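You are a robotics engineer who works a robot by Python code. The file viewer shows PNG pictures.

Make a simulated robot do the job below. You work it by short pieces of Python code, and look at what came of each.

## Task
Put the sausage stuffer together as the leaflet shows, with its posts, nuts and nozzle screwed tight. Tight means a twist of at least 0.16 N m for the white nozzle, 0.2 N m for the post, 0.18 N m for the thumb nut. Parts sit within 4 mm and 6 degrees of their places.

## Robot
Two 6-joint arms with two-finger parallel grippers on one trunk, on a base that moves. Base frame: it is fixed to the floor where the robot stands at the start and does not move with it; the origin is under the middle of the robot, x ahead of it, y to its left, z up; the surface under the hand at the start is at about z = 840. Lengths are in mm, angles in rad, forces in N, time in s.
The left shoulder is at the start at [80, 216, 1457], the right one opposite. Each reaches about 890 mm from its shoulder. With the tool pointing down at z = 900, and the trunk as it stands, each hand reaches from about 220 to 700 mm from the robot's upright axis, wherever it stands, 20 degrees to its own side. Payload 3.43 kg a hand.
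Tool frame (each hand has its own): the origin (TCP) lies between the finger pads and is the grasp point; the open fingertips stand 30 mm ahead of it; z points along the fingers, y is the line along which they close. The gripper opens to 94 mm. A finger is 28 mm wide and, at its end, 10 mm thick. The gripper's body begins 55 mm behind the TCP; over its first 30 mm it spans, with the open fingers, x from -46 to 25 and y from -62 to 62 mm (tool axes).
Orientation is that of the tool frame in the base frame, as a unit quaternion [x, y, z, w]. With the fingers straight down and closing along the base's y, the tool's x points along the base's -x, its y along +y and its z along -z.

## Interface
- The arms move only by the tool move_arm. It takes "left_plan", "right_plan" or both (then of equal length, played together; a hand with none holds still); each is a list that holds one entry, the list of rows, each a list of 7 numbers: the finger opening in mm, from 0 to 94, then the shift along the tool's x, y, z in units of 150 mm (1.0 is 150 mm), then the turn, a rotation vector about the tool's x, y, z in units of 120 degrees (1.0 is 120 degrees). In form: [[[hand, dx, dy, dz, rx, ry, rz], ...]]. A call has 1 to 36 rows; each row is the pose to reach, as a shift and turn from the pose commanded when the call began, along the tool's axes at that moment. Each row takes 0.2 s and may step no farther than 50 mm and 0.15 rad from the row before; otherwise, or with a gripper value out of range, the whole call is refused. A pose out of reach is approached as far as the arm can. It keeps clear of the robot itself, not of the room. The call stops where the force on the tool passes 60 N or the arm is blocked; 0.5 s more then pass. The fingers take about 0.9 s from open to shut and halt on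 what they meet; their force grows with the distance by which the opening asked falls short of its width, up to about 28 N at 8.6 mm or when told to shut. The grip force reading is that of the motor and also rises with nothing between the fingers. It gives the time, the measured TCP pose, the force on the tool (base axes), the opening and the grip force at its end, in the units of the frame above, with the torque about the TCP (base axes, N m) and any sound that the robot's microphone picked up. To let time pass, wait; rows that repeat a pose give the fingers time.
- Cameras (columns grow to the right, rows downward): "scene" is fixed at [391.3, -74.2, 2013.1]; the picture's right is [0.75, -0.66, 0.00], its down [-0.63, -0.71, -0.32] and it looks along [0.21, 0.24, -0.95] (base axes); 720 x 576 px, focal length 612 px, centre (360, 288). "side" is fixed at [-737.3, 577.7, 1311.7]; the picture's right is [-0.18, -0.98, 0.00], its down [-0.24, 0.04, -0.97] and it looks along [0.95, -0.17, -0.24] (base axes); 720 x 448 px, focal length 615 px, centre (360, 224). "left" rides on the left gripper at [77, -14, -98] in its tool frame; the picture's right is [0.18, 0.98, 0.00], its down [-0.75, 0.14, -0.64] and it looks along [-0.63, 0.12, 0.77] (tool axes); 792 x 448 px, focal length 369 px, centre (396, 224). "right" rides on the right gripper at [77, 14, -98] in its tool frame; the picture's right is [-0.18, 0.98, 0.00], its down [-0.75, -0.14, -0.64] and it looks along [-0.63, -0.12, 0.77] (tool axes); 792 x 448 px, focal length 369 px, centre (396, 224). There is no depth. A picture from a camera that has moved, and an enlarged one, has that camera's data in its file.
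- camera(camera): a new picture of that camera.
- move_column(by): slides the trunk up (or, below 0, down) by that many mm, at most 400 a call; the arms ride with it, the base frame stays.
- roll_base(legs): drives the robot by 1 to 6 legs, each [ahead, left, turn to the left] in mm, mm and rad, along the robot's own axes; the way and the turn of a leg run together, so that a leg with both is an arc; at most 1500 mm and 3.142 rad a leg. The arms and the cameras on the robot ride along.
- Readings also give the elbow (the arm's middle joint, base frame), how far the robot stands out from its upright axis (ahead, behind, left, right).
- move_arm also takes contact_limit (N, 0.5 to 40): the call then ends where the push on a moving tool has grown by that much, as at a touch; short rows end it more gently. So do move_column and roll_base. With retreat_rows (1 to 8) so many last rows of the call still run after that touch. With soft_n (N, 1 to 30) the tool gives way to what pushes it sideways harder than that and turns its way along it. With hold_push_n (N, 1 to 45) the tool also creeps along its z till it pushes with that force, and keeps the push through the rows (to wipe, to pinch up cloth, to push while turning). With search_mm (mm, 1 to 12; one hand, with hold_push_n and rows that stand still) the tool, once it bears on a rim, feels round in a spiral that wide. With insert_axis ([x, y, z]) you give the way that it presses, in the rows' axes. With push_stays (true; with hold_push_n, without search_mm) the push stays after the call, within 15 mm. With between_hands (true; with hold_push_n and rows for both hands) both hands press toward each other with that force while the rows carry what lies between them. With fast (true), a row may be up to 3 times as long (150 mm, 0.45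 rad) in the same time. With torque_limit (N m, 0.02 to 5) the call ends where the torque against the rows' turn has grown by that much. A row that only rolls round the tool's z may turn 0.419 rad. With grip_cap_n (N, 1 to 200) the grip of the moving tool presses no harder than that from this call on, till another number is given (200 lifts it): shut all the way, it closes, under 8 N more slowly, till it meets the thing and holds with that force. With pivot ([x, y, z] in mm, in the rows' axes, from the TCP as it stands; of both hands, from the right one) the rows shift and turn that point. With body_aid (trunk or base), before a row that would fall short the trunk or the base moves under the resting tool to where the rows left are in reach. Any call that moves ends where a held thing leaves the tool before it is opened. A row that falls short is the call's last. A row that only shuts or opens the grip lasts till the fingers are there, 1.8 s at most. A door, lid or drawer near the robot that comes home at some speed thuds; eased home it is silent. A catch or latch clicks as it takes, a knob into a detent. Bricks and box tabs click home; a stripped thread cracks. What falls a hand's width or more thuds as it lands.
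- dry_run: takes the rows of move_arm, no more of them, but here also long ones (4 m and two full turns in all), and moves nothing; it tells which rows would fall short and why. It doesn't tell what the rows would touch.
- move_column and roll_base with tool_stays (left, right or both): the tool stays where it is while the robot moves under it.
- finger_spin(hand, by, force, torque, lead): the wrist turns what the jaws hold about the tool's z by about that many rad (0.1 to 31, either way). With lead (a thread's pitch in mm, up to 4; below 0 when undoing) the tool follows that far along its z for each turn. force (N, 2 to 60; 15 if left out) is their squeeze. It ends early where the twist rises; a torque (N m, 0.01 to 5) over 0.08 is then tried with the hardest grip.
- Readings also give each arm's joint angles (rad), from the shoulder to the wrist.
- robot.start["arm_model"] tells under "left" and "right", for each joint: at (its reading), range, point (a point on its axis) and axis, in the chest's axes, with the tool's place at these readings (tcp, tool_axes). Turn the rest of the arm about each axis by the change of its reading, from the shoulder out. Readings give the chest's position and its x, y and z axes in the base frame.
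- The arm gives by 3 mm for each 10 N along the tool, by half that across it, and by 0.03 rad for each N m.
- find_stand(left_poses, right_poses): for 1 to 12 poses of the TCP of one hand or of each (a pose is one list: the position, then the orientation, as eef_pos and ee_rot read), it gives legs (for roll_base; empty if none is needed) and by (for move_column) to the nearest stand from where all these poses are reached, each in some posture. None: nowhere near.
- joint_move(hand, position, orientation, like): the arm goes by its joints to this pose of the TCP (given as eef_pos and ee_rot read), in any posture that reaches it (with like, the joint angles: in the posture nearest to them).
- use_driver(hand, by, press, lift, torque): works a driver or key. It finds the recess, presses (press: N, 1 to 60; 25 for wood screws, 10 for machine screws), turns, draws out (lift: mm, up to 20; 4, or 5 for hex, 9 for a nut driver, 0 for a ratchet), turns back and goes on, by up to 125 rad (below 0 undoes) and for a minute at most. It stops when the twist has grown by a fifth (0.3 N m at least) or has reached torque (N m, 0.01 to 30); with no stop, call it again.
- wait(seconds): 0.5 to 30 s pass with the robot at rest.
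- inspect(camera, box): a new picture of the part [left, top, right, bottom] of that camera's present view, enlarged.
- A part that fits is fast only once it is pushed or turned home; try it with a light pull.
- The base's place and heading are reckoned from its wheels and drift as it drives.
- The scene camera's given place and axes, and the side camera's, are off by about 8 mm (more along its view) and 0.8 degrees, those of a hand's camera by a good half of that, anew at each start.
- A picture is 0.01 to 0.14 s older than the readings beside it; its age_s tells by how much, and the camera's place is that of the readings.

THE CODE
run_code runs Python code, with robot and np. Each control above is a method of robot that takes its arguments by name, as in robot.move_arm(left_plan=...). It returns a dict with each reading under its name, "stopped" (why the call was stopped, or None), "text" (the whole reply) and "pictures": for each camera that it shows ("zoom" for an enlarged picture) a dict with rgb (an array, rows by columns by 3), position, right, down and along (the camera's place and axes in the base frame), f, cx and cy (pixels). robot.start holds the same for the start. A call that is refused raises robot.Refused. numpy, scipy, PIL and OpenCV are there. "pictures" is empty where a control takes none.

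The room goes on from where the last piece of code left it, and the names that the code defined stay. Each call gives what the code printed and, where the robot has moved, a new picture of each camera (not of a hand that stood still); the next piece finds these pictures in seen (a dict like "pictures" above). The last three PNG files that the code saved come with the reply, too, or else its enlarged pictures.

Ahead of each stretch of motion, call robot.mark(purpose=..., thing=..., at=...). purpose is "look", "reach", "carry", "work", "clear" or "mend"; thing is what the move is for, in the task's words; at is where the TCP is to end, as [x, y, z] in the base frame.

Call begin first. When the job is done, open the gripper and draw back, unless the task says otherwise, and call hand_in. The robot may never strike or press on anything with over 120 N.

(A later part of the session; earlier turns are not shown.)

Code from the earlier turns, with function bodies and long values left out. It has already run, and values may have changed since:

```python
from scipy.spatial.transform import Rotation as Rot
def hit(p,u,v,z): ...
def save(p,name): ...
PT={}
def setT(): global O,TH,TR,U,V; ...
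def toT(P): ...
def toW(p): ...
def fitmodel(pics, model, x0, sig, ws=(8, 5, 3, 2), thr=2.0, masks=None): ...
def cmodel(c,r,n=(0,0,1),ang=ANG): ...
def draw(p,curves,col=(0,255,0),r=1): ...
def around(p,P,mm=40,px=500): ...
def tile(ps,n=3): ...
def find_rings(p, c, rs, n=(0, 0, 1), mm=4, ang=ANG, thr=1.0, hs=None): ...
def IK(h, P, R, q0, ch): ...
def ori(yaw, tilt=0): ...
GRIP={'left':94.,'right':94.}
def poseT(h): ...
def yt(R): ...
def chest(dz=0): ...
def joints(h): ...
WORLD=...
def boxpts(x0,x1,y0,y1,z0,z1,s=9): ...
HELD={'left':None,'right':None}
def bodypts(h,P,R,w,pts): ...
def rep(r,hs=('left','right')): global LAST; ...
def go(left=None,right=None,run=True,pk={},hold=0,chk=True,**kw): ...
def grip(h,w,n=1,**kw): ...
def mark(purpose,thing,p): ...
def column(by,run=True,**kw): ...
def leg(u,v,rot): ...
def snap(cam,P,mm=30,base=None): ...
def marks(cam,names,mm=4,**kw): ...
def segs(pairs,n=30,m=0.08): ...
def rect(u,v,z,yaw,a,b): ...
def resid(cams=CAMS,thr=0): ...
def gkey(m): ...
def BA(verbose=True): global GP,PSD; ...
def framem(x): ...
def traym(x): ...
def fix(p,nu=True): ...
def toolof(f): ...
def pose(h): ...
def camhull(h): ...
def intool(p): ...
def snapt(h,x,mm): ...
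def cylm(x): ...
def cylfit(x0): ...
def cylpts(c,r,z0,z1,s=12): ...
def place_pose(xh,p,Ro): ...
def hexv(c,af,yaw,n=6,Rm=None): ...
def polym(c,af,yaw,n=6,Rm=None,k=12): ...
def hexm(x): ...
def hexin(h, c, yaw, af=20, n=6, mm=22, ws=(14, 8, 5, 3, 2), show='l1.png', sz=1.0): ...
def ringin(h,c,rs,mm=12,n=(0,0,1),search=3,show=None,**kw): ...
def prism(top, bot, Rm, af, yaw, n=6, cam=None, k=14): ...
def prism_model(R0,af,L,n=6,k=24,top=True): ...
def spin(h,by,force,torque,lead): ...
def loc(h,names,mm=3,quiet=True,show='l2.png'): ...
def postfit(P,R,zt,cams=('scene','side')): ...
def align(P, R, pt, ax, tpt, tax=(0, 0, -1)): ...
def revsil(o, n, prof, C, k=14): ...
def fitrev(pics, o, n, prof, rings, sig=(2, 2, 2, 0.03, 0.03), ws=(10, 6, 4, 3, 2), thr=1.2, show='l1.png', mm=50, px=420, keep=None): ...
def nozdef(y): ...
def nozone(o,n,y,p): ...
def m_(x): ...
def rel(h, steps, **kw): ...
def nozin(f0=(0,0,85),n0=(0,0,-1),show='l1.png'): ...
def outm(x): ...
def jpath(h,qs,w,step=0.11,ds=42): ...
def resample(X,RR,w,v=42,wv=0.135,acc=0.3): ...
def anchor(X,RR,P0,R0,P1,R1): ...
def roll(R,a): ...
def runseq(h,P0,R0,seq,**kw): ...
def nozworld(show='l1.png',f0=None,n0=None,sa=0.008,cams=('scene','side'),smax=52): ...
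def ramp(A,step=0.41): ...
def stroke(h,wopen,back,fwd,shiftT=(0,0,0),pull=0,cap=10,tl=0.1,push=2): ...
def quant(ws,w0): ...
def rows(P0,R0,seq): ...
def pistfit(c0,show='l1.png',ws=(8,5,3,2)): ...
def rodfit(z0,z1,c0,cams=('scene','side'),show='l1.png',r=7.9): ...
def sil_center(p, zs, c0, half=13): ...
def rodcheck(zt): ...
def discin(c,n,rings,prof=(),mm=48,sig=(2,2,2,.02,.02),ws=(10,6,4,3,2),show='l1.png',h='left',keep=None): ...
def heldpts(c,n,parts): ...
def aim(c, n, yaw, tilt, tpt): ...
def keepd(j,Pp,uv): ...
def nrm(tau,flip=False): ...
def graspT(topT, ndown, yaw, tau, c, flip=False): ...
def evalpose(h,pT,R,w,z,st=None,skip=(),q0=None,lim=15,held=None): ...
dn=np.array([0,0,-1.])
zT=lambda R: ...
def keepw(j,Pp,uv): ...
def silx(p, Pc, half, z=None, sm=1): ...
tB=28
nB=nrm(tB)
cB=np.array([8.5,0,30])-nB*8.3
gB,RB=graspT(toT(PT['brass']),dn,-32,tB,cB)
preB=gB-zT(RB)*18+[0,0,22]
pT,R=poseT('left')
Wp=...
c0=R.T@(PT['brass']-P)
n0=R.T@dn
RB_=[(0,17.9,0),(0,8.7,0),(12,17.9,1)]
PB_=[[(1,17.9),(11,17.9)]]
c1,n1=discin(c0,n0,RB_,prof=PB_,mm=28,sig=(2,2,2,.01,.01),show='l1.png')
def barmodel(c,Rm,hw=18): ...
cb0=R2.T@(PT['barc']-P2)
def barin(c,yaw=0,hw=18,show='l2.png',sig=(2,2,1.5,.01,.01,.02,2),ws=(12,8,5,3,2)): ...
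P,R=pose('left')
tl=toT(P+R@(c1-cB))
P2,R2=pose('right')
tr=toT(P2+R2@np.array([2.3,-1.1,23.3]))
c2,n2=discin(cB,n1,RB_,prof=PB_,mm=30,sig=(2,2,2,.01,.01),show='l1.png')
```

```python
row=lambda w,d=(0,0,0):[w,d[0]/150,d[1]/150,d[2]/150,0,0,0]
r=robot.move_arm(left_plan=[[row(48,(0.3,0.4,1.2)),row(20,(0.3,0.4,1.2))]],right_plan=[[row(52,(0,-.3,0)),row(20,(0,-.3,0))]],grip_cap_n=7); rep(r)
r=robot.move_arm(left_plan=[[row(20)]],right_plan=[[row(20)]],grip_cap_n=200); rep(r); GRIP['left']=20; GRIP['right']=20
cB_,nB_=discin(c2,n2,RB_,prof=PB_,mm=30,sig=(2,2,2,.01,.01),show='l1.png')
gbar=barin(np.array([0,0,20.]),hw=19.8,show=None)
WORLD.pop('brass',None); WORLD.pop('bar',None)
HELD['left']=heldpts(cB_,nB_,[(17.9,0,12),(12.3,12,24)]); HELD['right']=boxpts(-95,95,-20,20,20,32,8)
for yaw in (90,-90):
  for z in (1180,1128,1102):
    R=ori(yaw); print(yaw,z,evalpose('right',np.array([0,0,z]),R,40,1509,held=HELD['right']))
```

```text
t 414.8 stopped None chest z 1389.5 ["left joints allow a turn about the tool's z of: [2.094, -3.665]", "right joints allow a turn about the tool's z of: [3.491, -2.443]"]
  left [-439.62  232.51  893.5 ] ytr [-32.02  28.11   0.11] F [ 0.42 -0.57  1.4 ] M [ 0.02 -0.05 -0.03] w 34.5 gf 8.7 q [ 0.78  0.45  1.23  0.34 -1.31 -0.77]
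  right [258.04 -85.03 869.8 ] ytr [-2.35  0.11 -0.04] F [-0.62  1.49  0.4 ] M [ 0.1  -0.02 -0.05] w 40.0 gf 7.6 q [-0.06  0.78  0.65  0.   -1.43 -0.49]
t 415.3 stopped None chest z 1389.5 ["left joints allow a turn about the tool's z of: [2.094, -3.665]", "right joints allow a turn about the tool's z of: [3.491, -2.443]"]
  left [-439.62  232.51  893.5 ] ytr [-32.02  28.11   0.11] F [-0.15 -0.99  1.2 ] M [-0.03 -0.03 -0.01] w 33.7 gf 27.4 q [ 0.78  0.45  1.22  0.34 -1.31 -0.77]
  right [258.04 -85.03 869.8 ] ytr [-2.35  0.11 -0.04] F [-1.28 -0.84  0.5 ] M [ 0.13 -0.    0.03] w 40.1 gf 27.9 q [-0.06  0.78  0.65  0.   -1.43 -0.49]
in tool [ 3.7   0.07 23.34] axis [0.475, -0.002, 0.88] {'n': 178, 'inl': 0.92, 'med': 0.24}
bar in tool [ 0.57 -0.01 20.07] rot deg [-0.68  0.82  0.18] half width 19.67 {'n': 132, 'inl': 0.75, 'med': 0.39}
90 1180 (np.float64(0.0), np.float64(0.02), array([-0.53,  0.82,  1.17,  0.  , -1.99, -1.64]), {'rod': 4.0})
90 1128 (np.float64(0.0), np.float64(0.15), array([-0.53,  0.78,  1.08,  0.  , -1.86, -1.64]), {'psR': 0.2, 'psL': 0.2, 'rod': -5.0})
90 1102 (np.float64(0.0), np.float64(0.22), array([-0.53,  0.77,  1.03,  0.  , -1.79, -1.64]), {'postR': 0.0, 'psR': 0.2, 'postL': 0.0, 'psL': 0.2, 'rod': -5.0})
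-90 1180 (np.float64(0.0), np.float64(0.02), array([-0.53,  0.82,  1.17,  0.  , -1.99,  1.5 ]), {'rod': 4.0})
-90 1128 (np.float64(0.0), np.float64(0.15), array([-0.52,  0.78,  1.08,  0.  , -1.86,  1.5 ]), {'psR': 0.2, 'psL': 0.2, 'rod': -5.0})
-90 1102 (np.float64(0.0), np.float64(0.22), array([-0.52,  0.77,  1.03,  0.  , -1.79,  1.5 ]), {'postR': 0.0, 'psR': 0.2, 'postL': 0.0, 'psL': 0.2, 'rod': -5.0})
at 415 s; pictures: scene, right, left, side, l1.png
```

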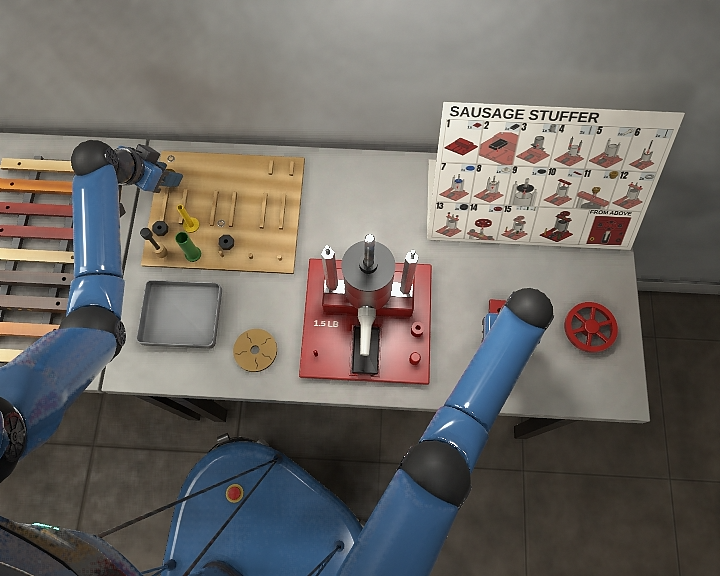

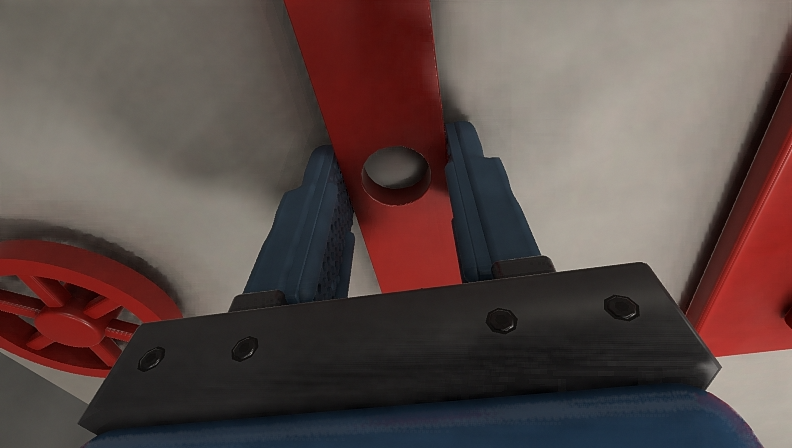

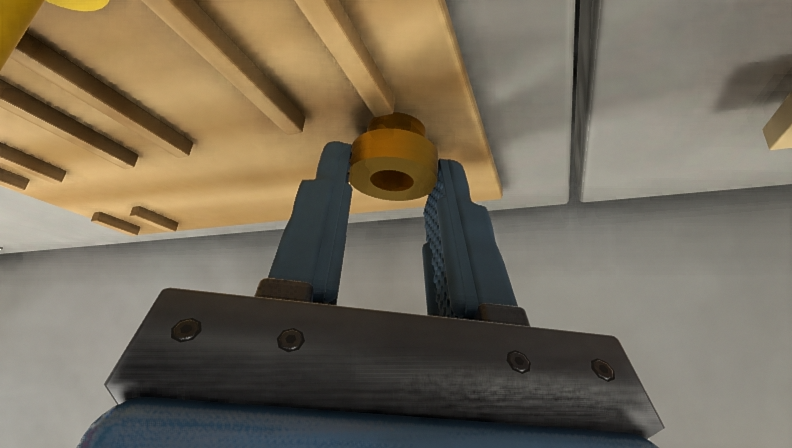

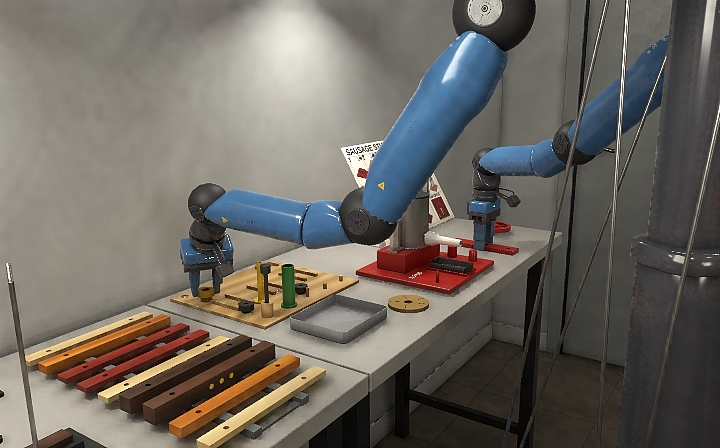

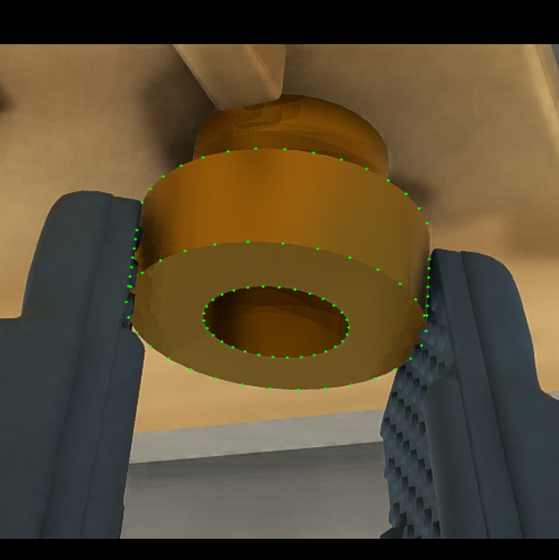

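```python
mark('carry','red crossbar',(0,0,1187))
r=column(118)
gbar=barin(gbar[0],hw=19.8,show=None)
def tiltU(R,deg): return Rot.from_rotvec(np.radians(deg)*np.array(U)).as_matrix()@R
Rtop=tiltU(ori(90),7); print(zT(Rtop))
ttop=np.array([-1,-1,1167.5])-TR.T@(Rtop@gbar[0]); print(ttop)
pT,R=poseT('right')
Wr=[((215,-70,1130),ori(35,4),None),(ttop+[95,-22,6],tiltU(ori(80),7),None),(ttop,Rtop,None,22)]
s=go(right=Wr,run=False,pk=dict(blend=50,v=36))
save(np.zeros((8,8,3),np.uint8),'l1.png')
```

```text
left 6 rows; ikerr 0.0 margins [1.09 1.6  0.96 2.53 0.7  2.23] qend [ 0.78  0.45  1.21  0.34 -1.3  -0.77] near {}
right 6 rows; ikerr 0.0 margins [1.8  1.38 0.39 2.86 0.59 2.51] qend [-0.06  0.78  0.64  0.   -1.42 -0.49] near {}
t 417.3 stopped None chest z 1506.8 []
  left [-439.61  232.8  1010.6 ] ytr [-32.02  28.11   0.11] F [ 0.71  0.14 -1.2 ] M [ 0.01  0.01 -0.01] w 32.9 gf 24.2 q [ 0.78  0.45  1.23  0.34 -1.31 -0.77]
  right [259.61 -83.92 988.8 ] ytr [-2.35 -0.06  0.15] F [-0.2   1.35 -5.8 ] M [0.01 0.01 0.03] w 40.1 gf 28.0 q [-0.06  0.78  0.66  0.   -1.43 -0.49]
bar in tool [ 0.59  0.02 20.12] rot deg [-0.01  0.68  0.18] half width 19.64 {'n': 133, 'inl': 0.77, 'med': 0.43}
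[-0.    0.12 -0.99]
[  -1.59   -3.43 1187.48]
right 18 rows; ikerr 0.0 margins [1.34 1.39 0.43 2.8  0.01 1.37] qend [-0.53  0.74  1.35  0.01 -1.97 -1.64] near {'rod': (10.5, 17)}
every row is in reach
at 417 s; pictures: scene, right, left, side, l1.png
```

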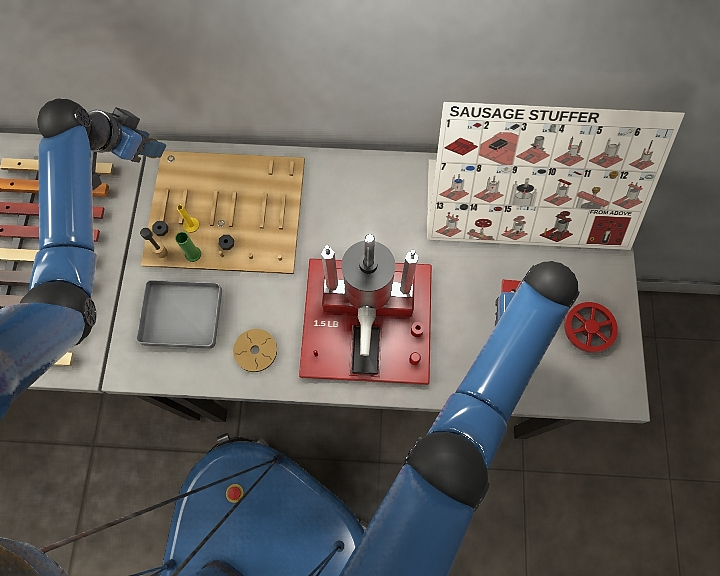

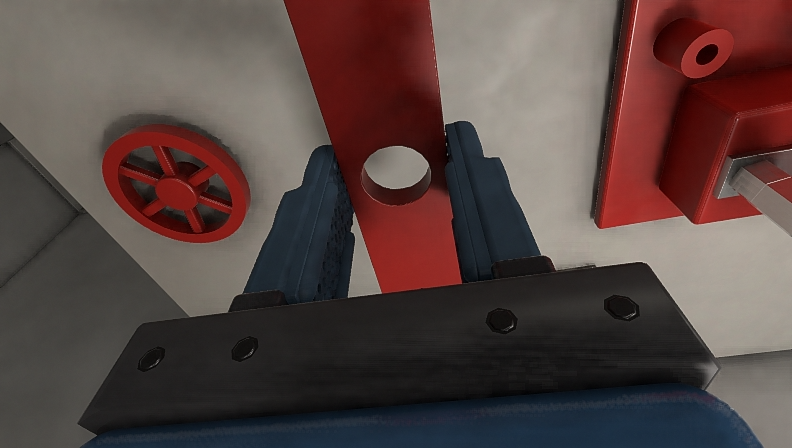

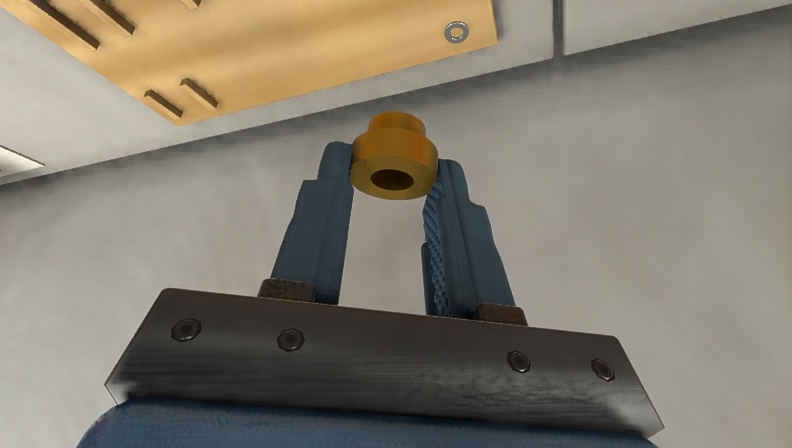

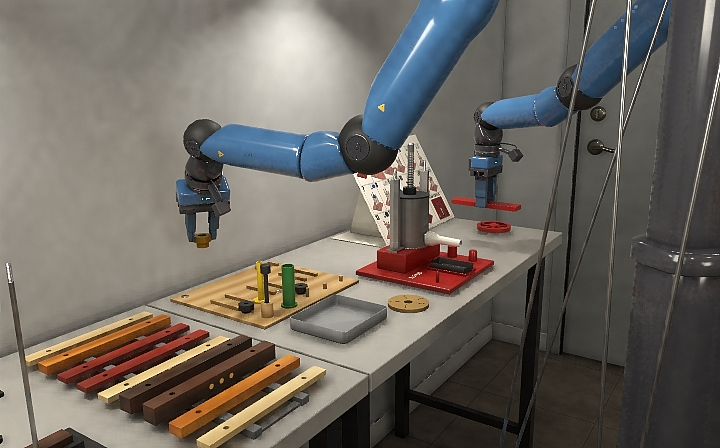

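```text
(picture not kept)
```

```python
cB_,nB_=discin(cB_,nB_,RB_,prof=PB_,mm=30,sig=(2,2,2,.02,.02),show=None)
WH2=fix(snap('right',toW((438,-41,852)),60))
Rtop=tiltU(ori(90),11); ttop=np.array([-1,-1,1169.])-TR.T@(Rtop@gbar[0])
Wr=[((215,-70,1130),ori(35,6),None),(ttop+[95,-16,5],tiltU(ori(80),11),None),(ttop,Rtop,None,22)]
s=go(right=Wr,run=False,pk=dict(blend=50,v=36))
mark('carry','red crossbar',ttop)
r=go(right=Wr,pk=dict(blend=50,v=36),chk=False)
gbar=barin(gbar[0],hw=19.8,show=None)
P,R=pose('right'); c=P+R@gbar[0]; print(toT(c))
ps=[fix(snap('side',c-[0,0,25],70)),fix(snap('scene',c,100))]
ph=snapt('right',gbar[0],40)
save(tile([around(ps[0],c+[0,0,-25],70,600),around(ps[1],c,100,600)],2),'l2.png')
```

```text
in tool [ 3.8   0.13 23.76] axis [0.472, -0.0, 0.881] {'n': 178, 'inl': 0.84, 'med': 0.16}
right 18 rows; ikerr 0.0 margins [1.34 1.39 0.43 2.77 0.05 1.37] qend [-0.52  0.7   1.43  0.01 -1.94 -1.64] near {'rod': (11.1, 17)}
every row is in reach
t 422.0 stopped None chest z 1507.3 ["right joints allow a turn about the tool's z of: [4.538, -1.222]"]
  right [  -2.95   -5.5  1187.4 ] ytr [ 90.2    0.04 -11.12] F [-0.5  -0.21 -5.3 ] M [-0.06 -0.03  0.01] w 40.1 gf 27.6 q [-0.52  0.69  1.44  0.02 -1.94 -1.64]
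bar in tool [ 0.44 -0.05 20.27] rot deg [0.56 0.7  0.15] half width 19.61 {'n': 132, 'inl': 0.7, 'med': 0.47}
[  -1.67   -1.83 1168.61]
at 422 s; pictures: scene, right, side, l2.png
```

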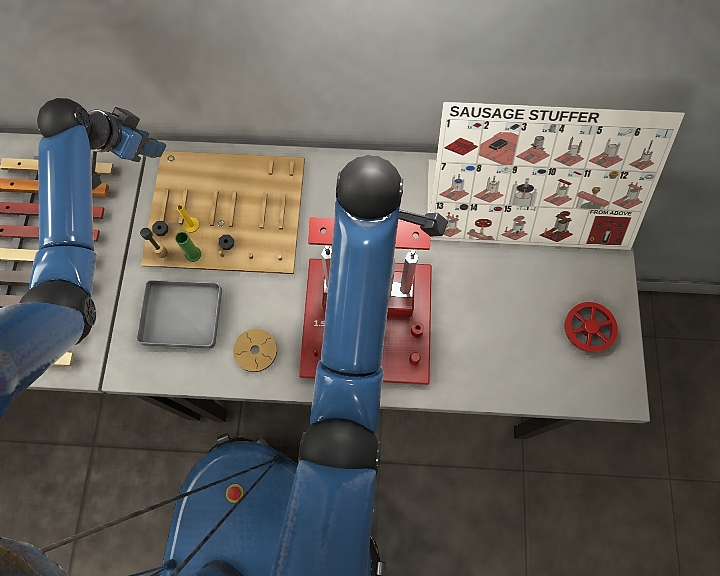

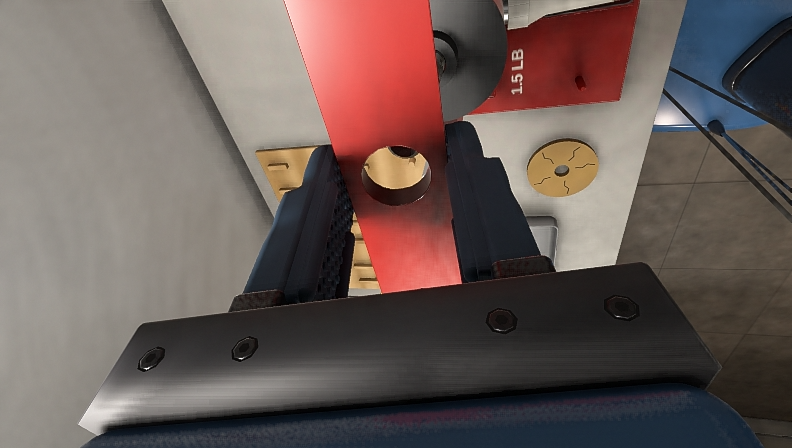

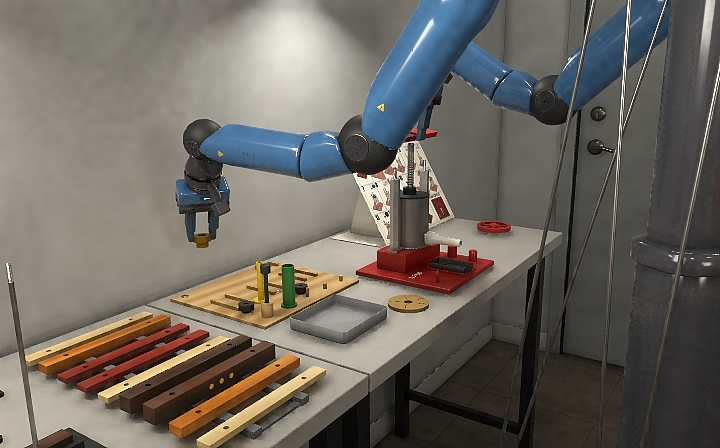

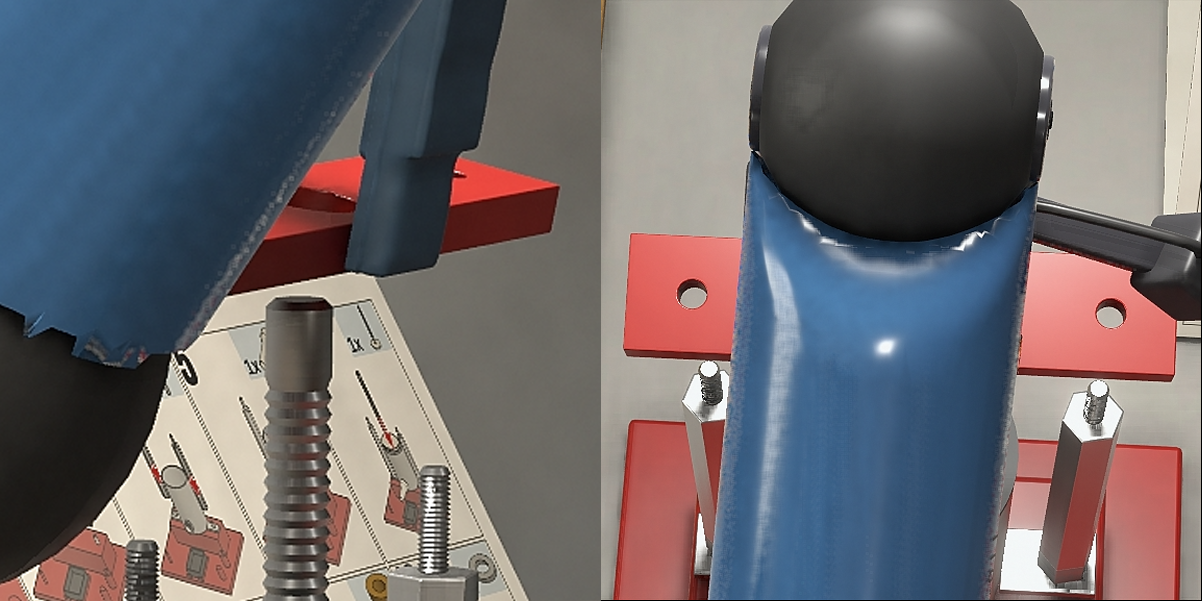

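```python
Rb=Rot.from_rotvec(np.radians([0,0.3,0.15])).as_matrix()
def holes(show='l1.png'):
    P,R=pose('right'); out=[]; T=[]
    for s_ in(-1,1):
        h=P+R@(gbar[0]+s_*70*Rb[:,0]); p=fix(snap('scene',h,20)); uv,i,Pp=find_rings(p,h,[5.0],-R[:,2],3); x=hit(p,*uv,h[2]); out.append(toT(x)); print(s_,'pred',toT(h),'seen',toT(x),i)
        T.append(draw(around(p,h,14,300),[Pp[::4]],r=.7))
    save(tile(T,2),show); return np.array(out)
Hh=holes(); print('centre',Hh.mean(0),'yaw',np.degrees(np.arctan2(*(Hh[1]-Hh[0])[1::-1])))
```

```text
-1 pred [ -71.67   -1.69 1168.33] seen [ -71.49   -3.07 1168.33] {'n': 120, 'inl': 0.97, 'med': 0.2, 'q': 5.2, 'shift': array([0.07, 1.27]), 'scale': 0.9, 'ppm': 4.0}
1 pred [  68.33   -1.96 1168.89] seen [  68.25   -2.91 1168.89] {'n': 120, 'inl': 0.94, 'med': 0.23, 'q': 5.4, 'shift': array([-0.11,  0.86]), 'scale': 0.6, 'ppm': 4.0}
centre [  -1.62   -2.99 1168.61] yaw 0.06597547025130779
at 422 s; pictures: l1.png
```

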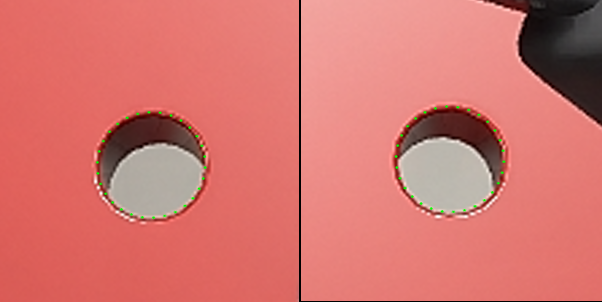

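```python
def barpose(cT,tl,yaw=90):
    R=tiltU(ori(yaw),tl); return np.array(cT)-TR.T@(R@gbar[0]),R
off=np.array([0,1.0,0])
Wr=[(*barpose(off+[-.8,-.6,1154],8,90.1),None,6),(*barpose(off+[-.2,-.2,1132],2,90.1),None,7),(*barpose(off+[0,0,1113.5],0,90.1),None,6)]
mark('carry','red crossbar',Wr[-1][0])
r=go(right=Wr,chk=False,contact_limit=7)
gbar=barin(gbar[0],hw=19.8,show=None)
Hh=holes(); print('centre',Hh.mean(0),'yaw',np.degrees(np.arctan2(*(Hh[1]-Hh[0])[1::-1])))
p=fix(snap('side',toW((0,0,1100)),70)); save(around(p,toW((0,0,1100)),70,800),'l2.png')
```

```text
t 424.6 stopped None chest z 1507.2 ["right joints allow a turn about the tool's z of: [4.538, -1.222]"]
  right [   0.59   -0.24 1134.  ] ytr [90.06 -0.21 -0.09] F [-0.15 -0.42 -4.8 ] M [ 0.02  0.02 -0.05] w 40.1 gf 27.9 q [-0.53  0.78  1.12 -0.   -1.89 -1.64]
bar in tool [ 0.25 -0.04 20.66] rot deg [0.01 0.53 0.27] half width 19.66 {'n': 130, 'inl': 0.69, 'med': 0.57}
-1 pred [ -69.46   -0.1  1112.52] seen [ -69.03   -0.19 1112.52] {'n': 120, 'inl': 0.95, 'med': 0.26, 'q': 5.9, 'shift': array([0.43, 0.11]), 'scale': 4.5, 'ppm': 3.8}
1 pred [  70.53   -0.33 1113.74] seen [  70.71    0.04 1113.74] {'n': 120, 'inl': 1.0, 'med': 0.12, 'q': 6.0, 'shift': array([ 0.19, -0.33]), 'scale': 6.5, 'ppm': 3.8}
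centre [   0.84   -0.08 1113.13] yaw 0.09324913207710551
at 425 s; pictures: scene, right, side, l1.png, l2.png
```

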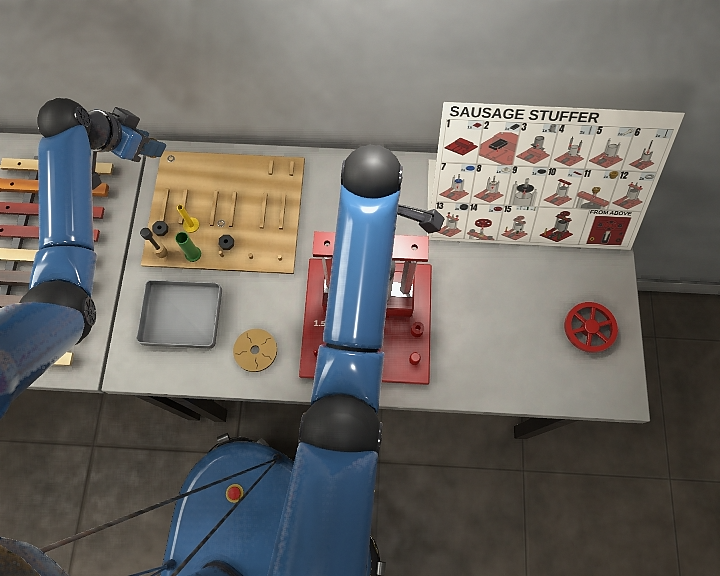

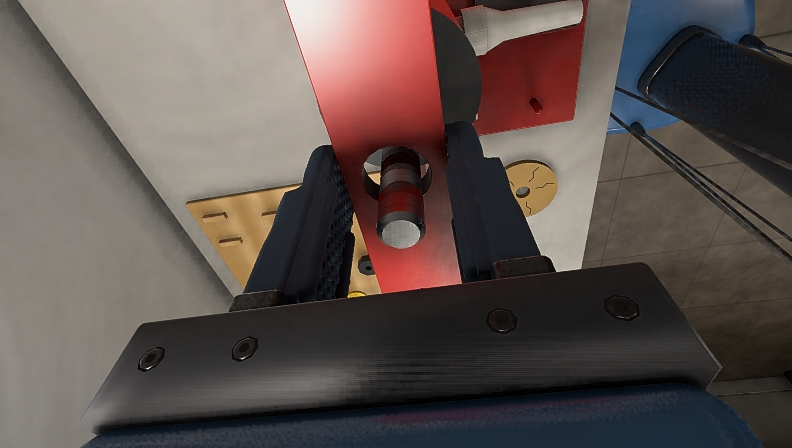

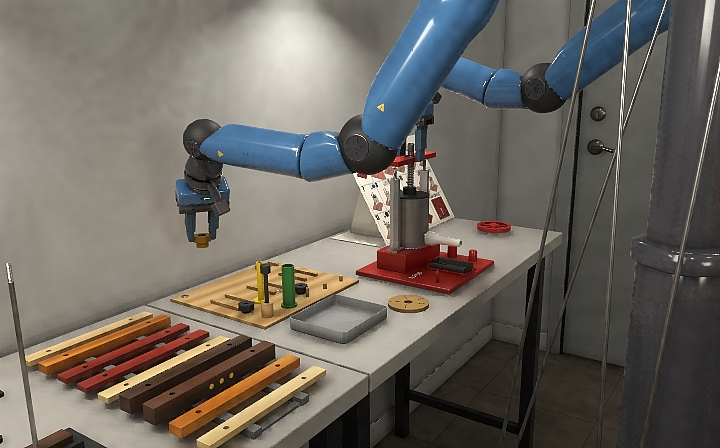

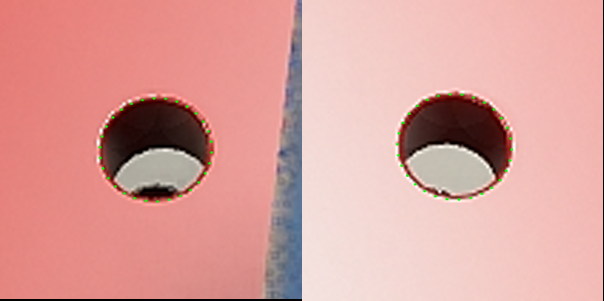

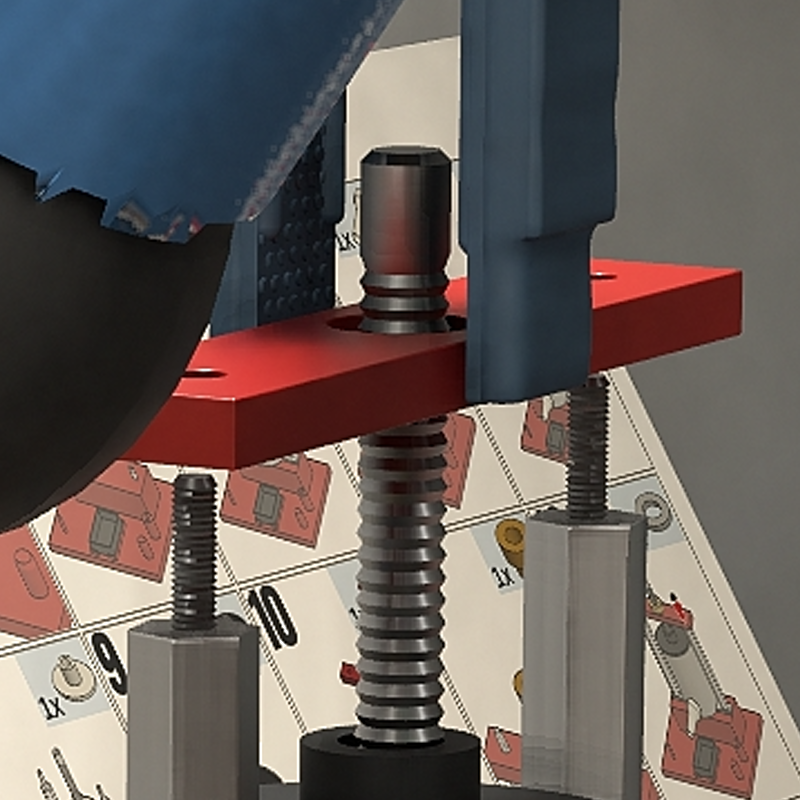

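```python
pT,R=poseT('right'); d=np.array([-0.8,0.15,0]); t=pT+d+[0,0,-33.5]
mark('carry','red crossbar',t)
r=go(right=[(pT+d+[0,0,-2.5],None,None,2.5),(pT+d+[0,0,-9],None,None,2.5),(t,None,None,3.5)],chk=False,contact_limit=8)
P,R=pose('right'); print(toT(P+R@gbar[0]))
p=fix(snap('side',toW((0,0,1090)),70)); save(around(p,toW((0,0,1090)),70,800),'l2.png')
```

```text
t 427.2 stopped None chest z 1507.4 ["right joints allow a turn about the tool's z of: [4.538, -1.222]"]
  right [  -3.51   -0.04 1103.3 ] ytr [90.16  0.19 -0.17] F [ 1.07  1.05 -2.  ] M [-0.07  0.26 -0.01] w 40.1 gf 27.4 q [-0.53  0.76  1.04  0.   -1.8  -1.64]
[  -2.9     0.82 1082.77]
at 427 s; pictures: scene, right, side, l2.png
```

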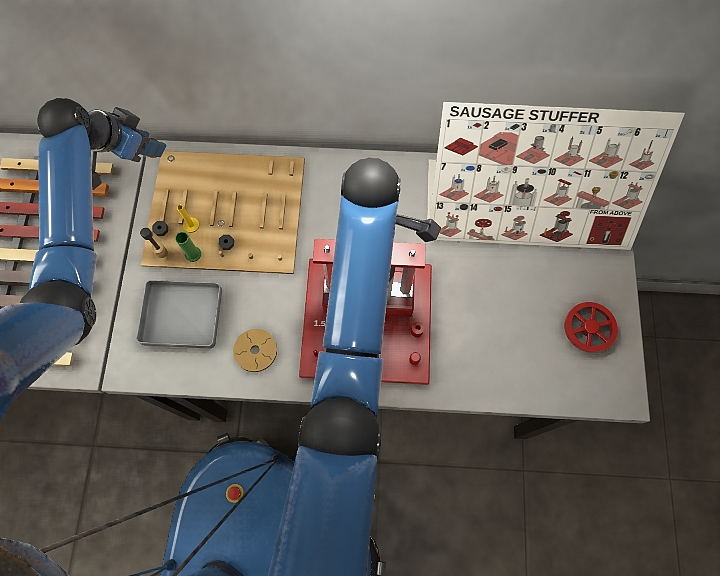

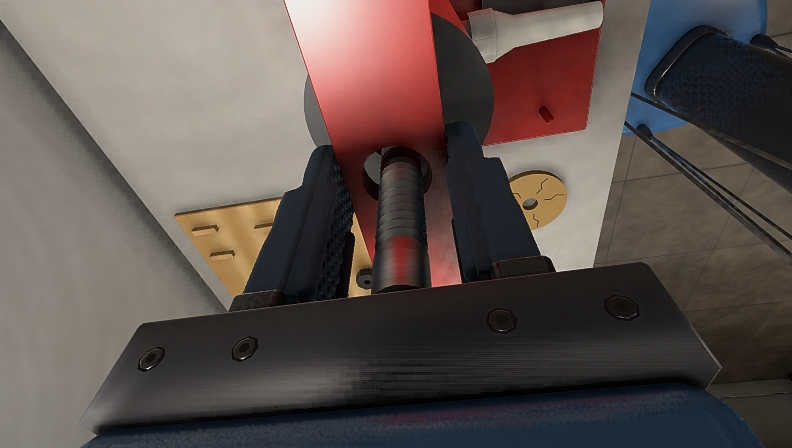

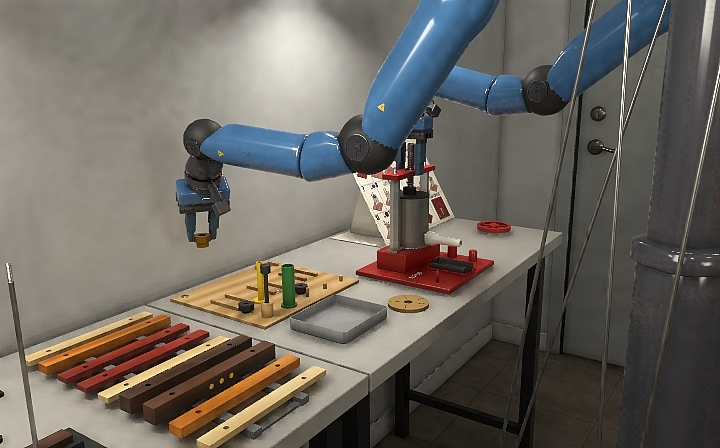

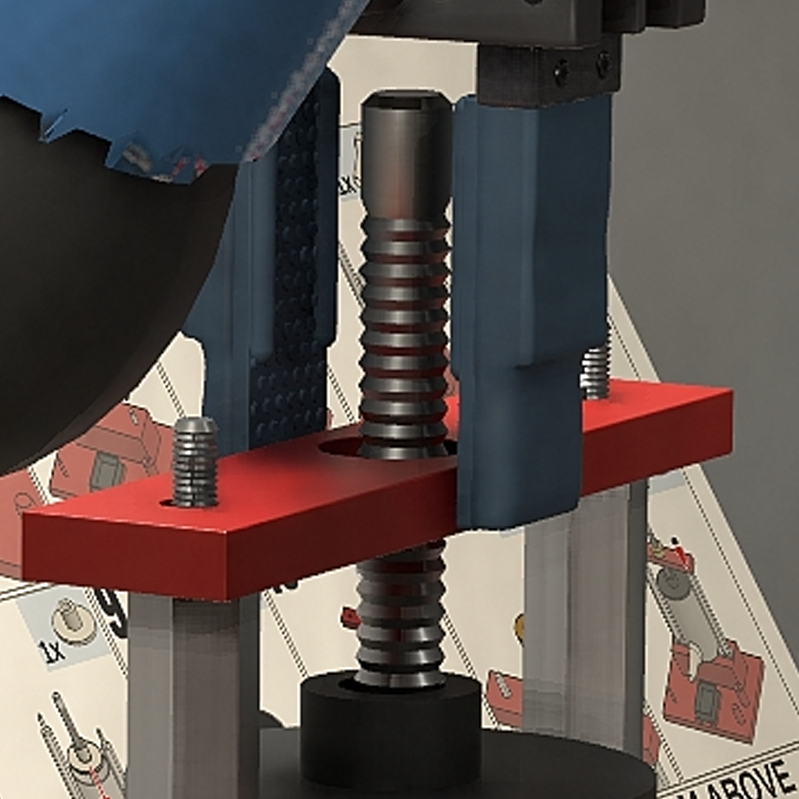

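```python
def barT(show='l1.png',z=1082.2):
    ps=[fix(snap('scene',toW((s_*75,0,1082)),32)) for s_ in(-1,1)]+[fix(snap('side',toW((0,0,1080)),50))]
    def mod(x):
        Rm=Rot.from_rotvec([0,0,x[3]]).as_matrix(); f=lambda a,b,c_=0: toW(np.array([x[0],x[1],z+x[2]])+Rm@[a,b,c_]); L=90+x[4]; w=20+x[5]
        S=segs([(f(-L,-w),f(-L,w)),(f(L,-w),f(L,w))]+[(f(s_*L,t_*w),f(s_*58,t_*w)) for s_ in(-1,1) for t_ in(-1,1)]+[(f(s_*L,-w,-12),f(s_*58,-w,-12)) for s_ in(-1,1)]+[(f(-L,-w,-12),f(-L,w,-12))],16,0.06)
        return S
    x,i=fitmodel(ps,mod,np.zeros(6),(2,2,1,.02,3,1),(12,8,5,3,2),1.0,[lambda P,uv:toT(P)[:,0]<0,lambda P,uv:toT(P)[:,0]>0,lambda P,uv:(toT(P)[:,1]<-19)|(toT(P)[:,0]<-85)])
    print('bar centre',x[:2],'top',z+x[2],'yaw',np.degrees(x[3]).round(2),'half',90+x[4],20+x[5],i)
    if show: save(tile([draw(p,[mod(x)[0]],r=.9) for p in ps],3),show)
    return x
xb=barT()
P,R=pose('right'); gbar=barin(gbar[0],hw=19.8,show=None)
rt=R.T@(PT['rod']-P); ph=snapt('right',rt+[0,0,35],30)
o3,n3,i=fitrev([ph],rt,R.T@[0,0,-1],[[(8,8),(19,8)],[(22,7.8),(58,7.8)]],[],sig=(2,2,2,.003,.003),ws=(12,8,6,4,3),show='l2.png',mm=35); print('rod in tool',o3+n3*62,'pred',rt+n3*62,i)
pr=fix(snap('side',toW((-1,-1,1135)),25)); o2,n2,i=fitrev([pr],PT['rod'],[0,0,-1],[[(3,8),(18,8)]],[(0,5.5,0)],sig=(2,2,2,.003,.003),ws=(12,8,6,4,3),show=None); print('rod side',toT(o2),i)
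```

```text
bar centre [-1.43  0.82] top 1081.7960117881332 yaw 0.22 half 91.68147901486785 19.81131432958165 {'n': 212, 'inl': 0.87, 'med': 0.29}
bar in tool [ 1.27  0.19 18.9 ] rot deg [0.11 1.26 0.5 ] half width 19.35 {'n': 130, 'inl': 0.62, 'med': 0.53}
rod in tool [-0.1   1.78 21.48] pred [ 1.93  2.21 21.48] {'n': 56, 'inl': 0.79, 'med': 0.32}
rod side [  -0.44   -0.9  1144.27] {'n': 88, 'inl': 0.93, 'med': 0.46}
at 427 s; pictures: l2.png
```

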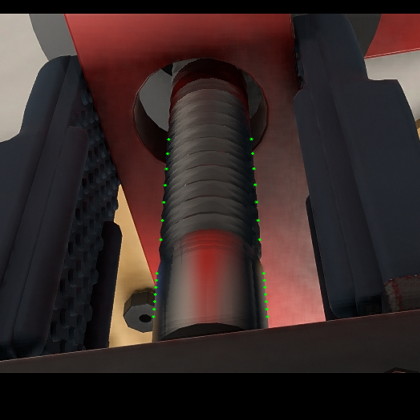

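```python
pT,R=poseT('right'); t=pT+[1.0,-1.4,-0.4]
mark('carry','red crossbar',t)
r=go(right=[(t,None,None,1.2)],chk=False,hold=1)
xb=barT()
```

```text
t 427.9 stopped None chest z 1507.3 ["right joints allow a turn about the tool's z of: [4.538, -1.222]"]
  right [  -3.59   -0.68 1103.3 ] ytr [90.06  0.19 -0.17] F [1.44 2.82 0.5 ] M [ 0.02 -0.04  0.01] w 40.1 gf 27.8 q [-0.53  0.76  1.06  0.   -1.81 -1.64]
bar centre [-1.21  0.24] top 1081.822573076357 yaw 0.1 half 91.99579788092626 19.81429016743049 {'n': 244, 'inl': 0.89, 'med': 0.33}
at 428 s; pictures: scene, side
```

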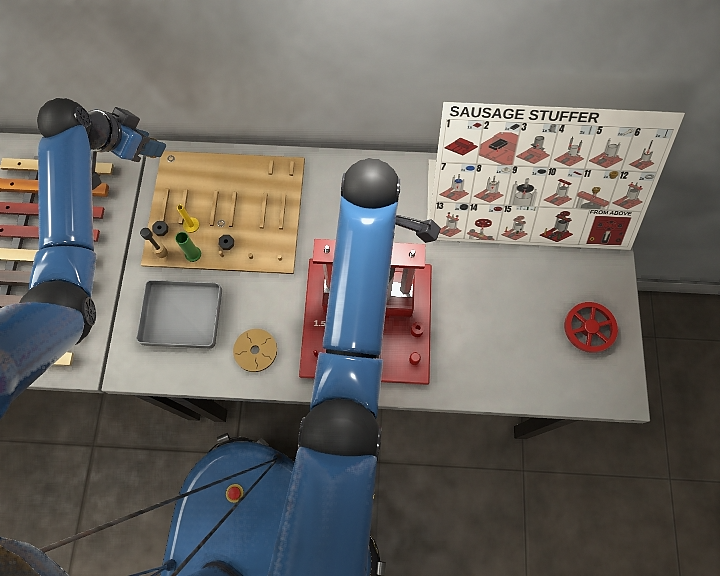

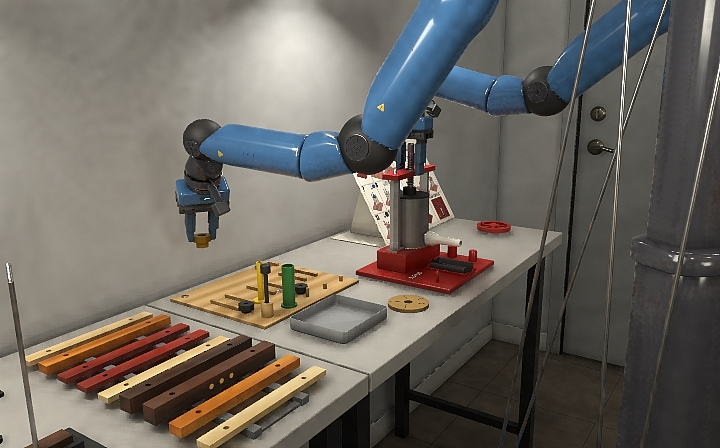

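```python
pT,R=poseT('right'); dl=R.T@(toW(pT+[0.3,-0.7,0])-toW(pT))
mark('clear','red crossbar',pT)
r=rel('right',[(20,*dl,0,0,0),(20,*dl,0,0,0),(56,*dl,0,0,0)]); HELD['right']=None
xb=barT(show=None)
WORLD['bar']=('b',-93,91,-20,20,1070,1082)
def both(seq):
    q={h:joints(h) for h in seq}; out=[]
    for k in range(len(seq['left'])):
        B={}
        for h in seq:
            P,R,w=seq[h][k]; q[h],e,pts=IK(h,P,R,q[h],chest()); X,rr=bodypts(h,P,R,w,pts); idx=np.r_[np.arange(0,len(X)-18,4),np.arange(len(X)-18,len(X))]; B[h]=(X[idx],rr[idx])
        out.append((np.linalg.norm(B['left'][0][:,None]-B['right'][0][None],axis=-1)-B['left'][1][:,None]-B['right'][1][None]).min())
    print('arm gap',np.round(out).astype(int).tolist())
pT,R=poseT('right')
Wr=[(pT+[45,0,42],None,None,20),(pT+[190,-25,50],ori(55,3),None),((440,-165,1140),ori(-25,20),40)]
tg,Rt=aim(cB_,nB_,-35,tB,(-1.0,-1.0,1177)); pL_,R_=poseT('left')
Wl=[((-330,170,1120),None,None,25),(tg+[-90,40,14],Rt,None),(tg,None,None,18)]
s=go(left=Wl,right=Wr,run=False,pk=dict(blend=40,v=38)); both(s)
save(np.zeros((8,8,3),np.uint8),'l1.png')
```

```text
t 429.2 stopped None chest z 1506.3 ["right joints allow a turn about the tool's z of: [4.538, -1.222]"]
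  right [  -1.7    -2.33 1102.2 ] ytr [90.06  0.08  0.4 ] F [0.36 1.06 0.6 ] M [ 0.02 -0.02 -0.02] w 55.8 gf 0.1 q [-0.53  0.76  1.04  0.   -1.81 -1.64]
bar centre [-0.98 -0.33] top 1081.8240116439943 yaw 0.15 half 91.99057146036904 19.792781908659144 {'n': 244, 'inl': 0.88, 'med': 0.33}
left 22 rows; ikerr 0.0 margins [1.1  1.42 0.49 2.53 0.08 2.25] qend [-0.31  0.4   1.93 -0.14 -1.86  0.22] near {'ARM': (-50.4, 21), 'rod': (10.3, 21)}
right 22 rows; ikerr 0.0 margins [1.35 1.33 0.8  2.71 0.1  1.28] qend [ 0.3   0.73  1.18  0.15 -1.59 -0.43] near {'bar': (5.5, 0)}
every row is in reach
arm gap [270, 272, 273, 275, 279, 284, 289, 292, 296, 298, 300, 301, 301, 301, 301, 301, 301, 300, 299, 298, 294, 291]
at 429 s; pictures: scene, right, side, l1.png
```

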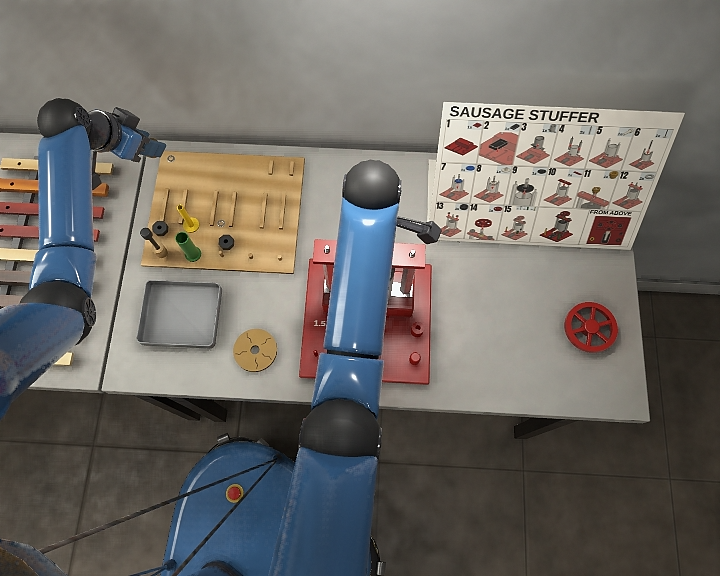

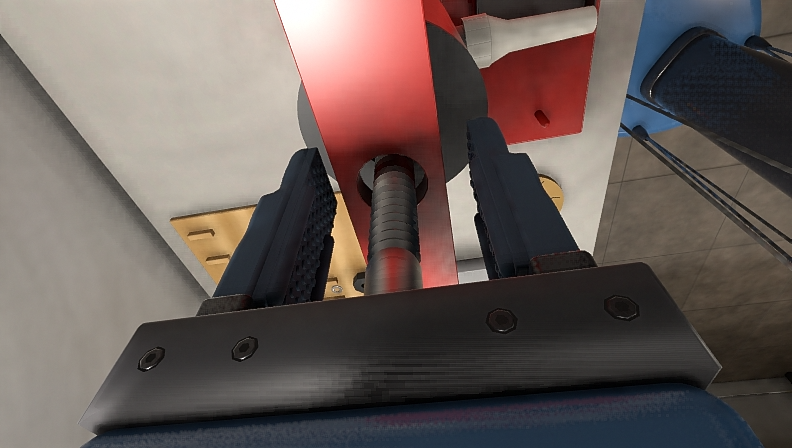

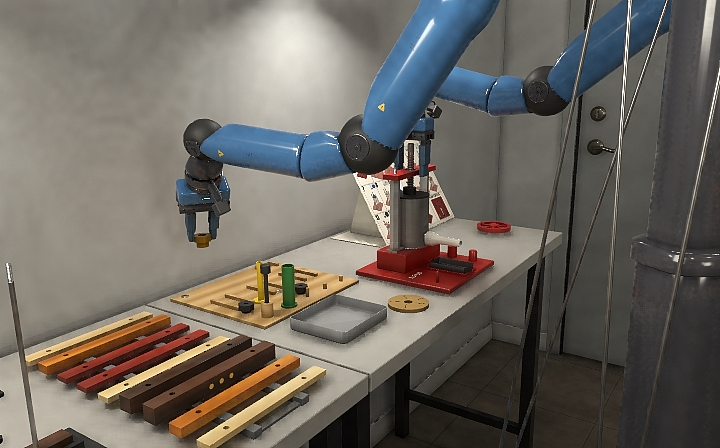

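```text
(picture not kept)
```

```python
mark('carry','brass bush',tg)
r=go(left=Wl,right=Wr,pk=dict(blend=40,v=38),chk=False)
cB_,nB_=discin(cB_,nB_,RB_,prof=PB_,mm=36,sig=(2,2,2,.02,.02),show='l1.png')
P,R=pose('left'); c=P+R@cB_; print('by readings',toT(c),R@nB_)
ps=[fix(snap('side',c-[0,0,25],40)),fix(snap('scene',c,50))]
print('lower body',silx(ps[0],c-[0,0,19],12.3))
pr=fix(snap('side',toW((-1,-1,1135)),25)); o2,n2,i=fitrev([pr],PT['rod'],[0,0,-1],[[(3,8),(18,8)]],[(0,5.5,0)],sig=(2,2,2,.003,.003),ws=(12,8,6,4,3),show=None); print('rod side',toT(o2),i)
rt=R.T@(PT['rod']-P); ph=snapt('left',rt+nB_*15,25)
o3,n3,i=fitrev([ph],rt,R.T@[0,0,-1],[[(5,8),(19,8)],[(22,7.8),(36,7.8)]],[],sig=(2,2,2,.003,.003),ws=(12,8,6,4,3),show=None,mm=25); print('rod in tool',o3,'pred',rt,'bush axis there',cB_+nB_*((o3-cB_)@nB_),i)
save(tile([around(ps[0],c+[0,0,-25],40,600),around(ps[1],c,50,600)],2),'l2.png')
```

```text
t 434.0 stopped None chest z 1506.4 ["left joints allow a turn about the tool's z of: [3.142, -2.793]", "right joints allow a turn about the tool's z of: [3.316, -2.443]"]
  left [  -5.18   -8.65 1200.1 ] ytr [-35.07  27.93   0.29] F [ 0.5   0.35 -1.6 ] M [ 0.01  0.01 -0.03] w 32.9 gf 24.9 q [-0.31  0.4   1.93 -0.15 -1.86  0.22]
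  right [ 440.7  -162.49 1140.4 ] ytr [-24.82  20.51   0.07] F [ 0.07 -0.35  1.5 ] M [-0.01 -0.01  0.02] w 39.7 gf 0.0 q [ 0.29  0.73  1.18  0.16 -1.59 -0.43]
in tool [ 3.71  0.13 23.87] axis [0.472, -0.001, 0.882] {'n': 178, 'inl': 0.84, 'med': 0.22}
by readings [  -0.74   -1.97 1176.26] [-0.01  0.   -1.  ]
lower body (np.float64(-0.01), np.float64(12.28), array([ 0.49, -0.87,  0.  ]))
rod side [  -0.7    -1.39 1144.32] {'n': 88, 'inl': 0.83, 'med': 0.45}
rod in tool [18.17  0.99 52.79] pred [18.41  0.65 52.66] bush axis there [18.97  0.1  52.36] {'n': 56, 'inl': 0.77, 'med': 0.42}
at 434 s; pictures: scene, right, left, side, l1.png, l2.png
```

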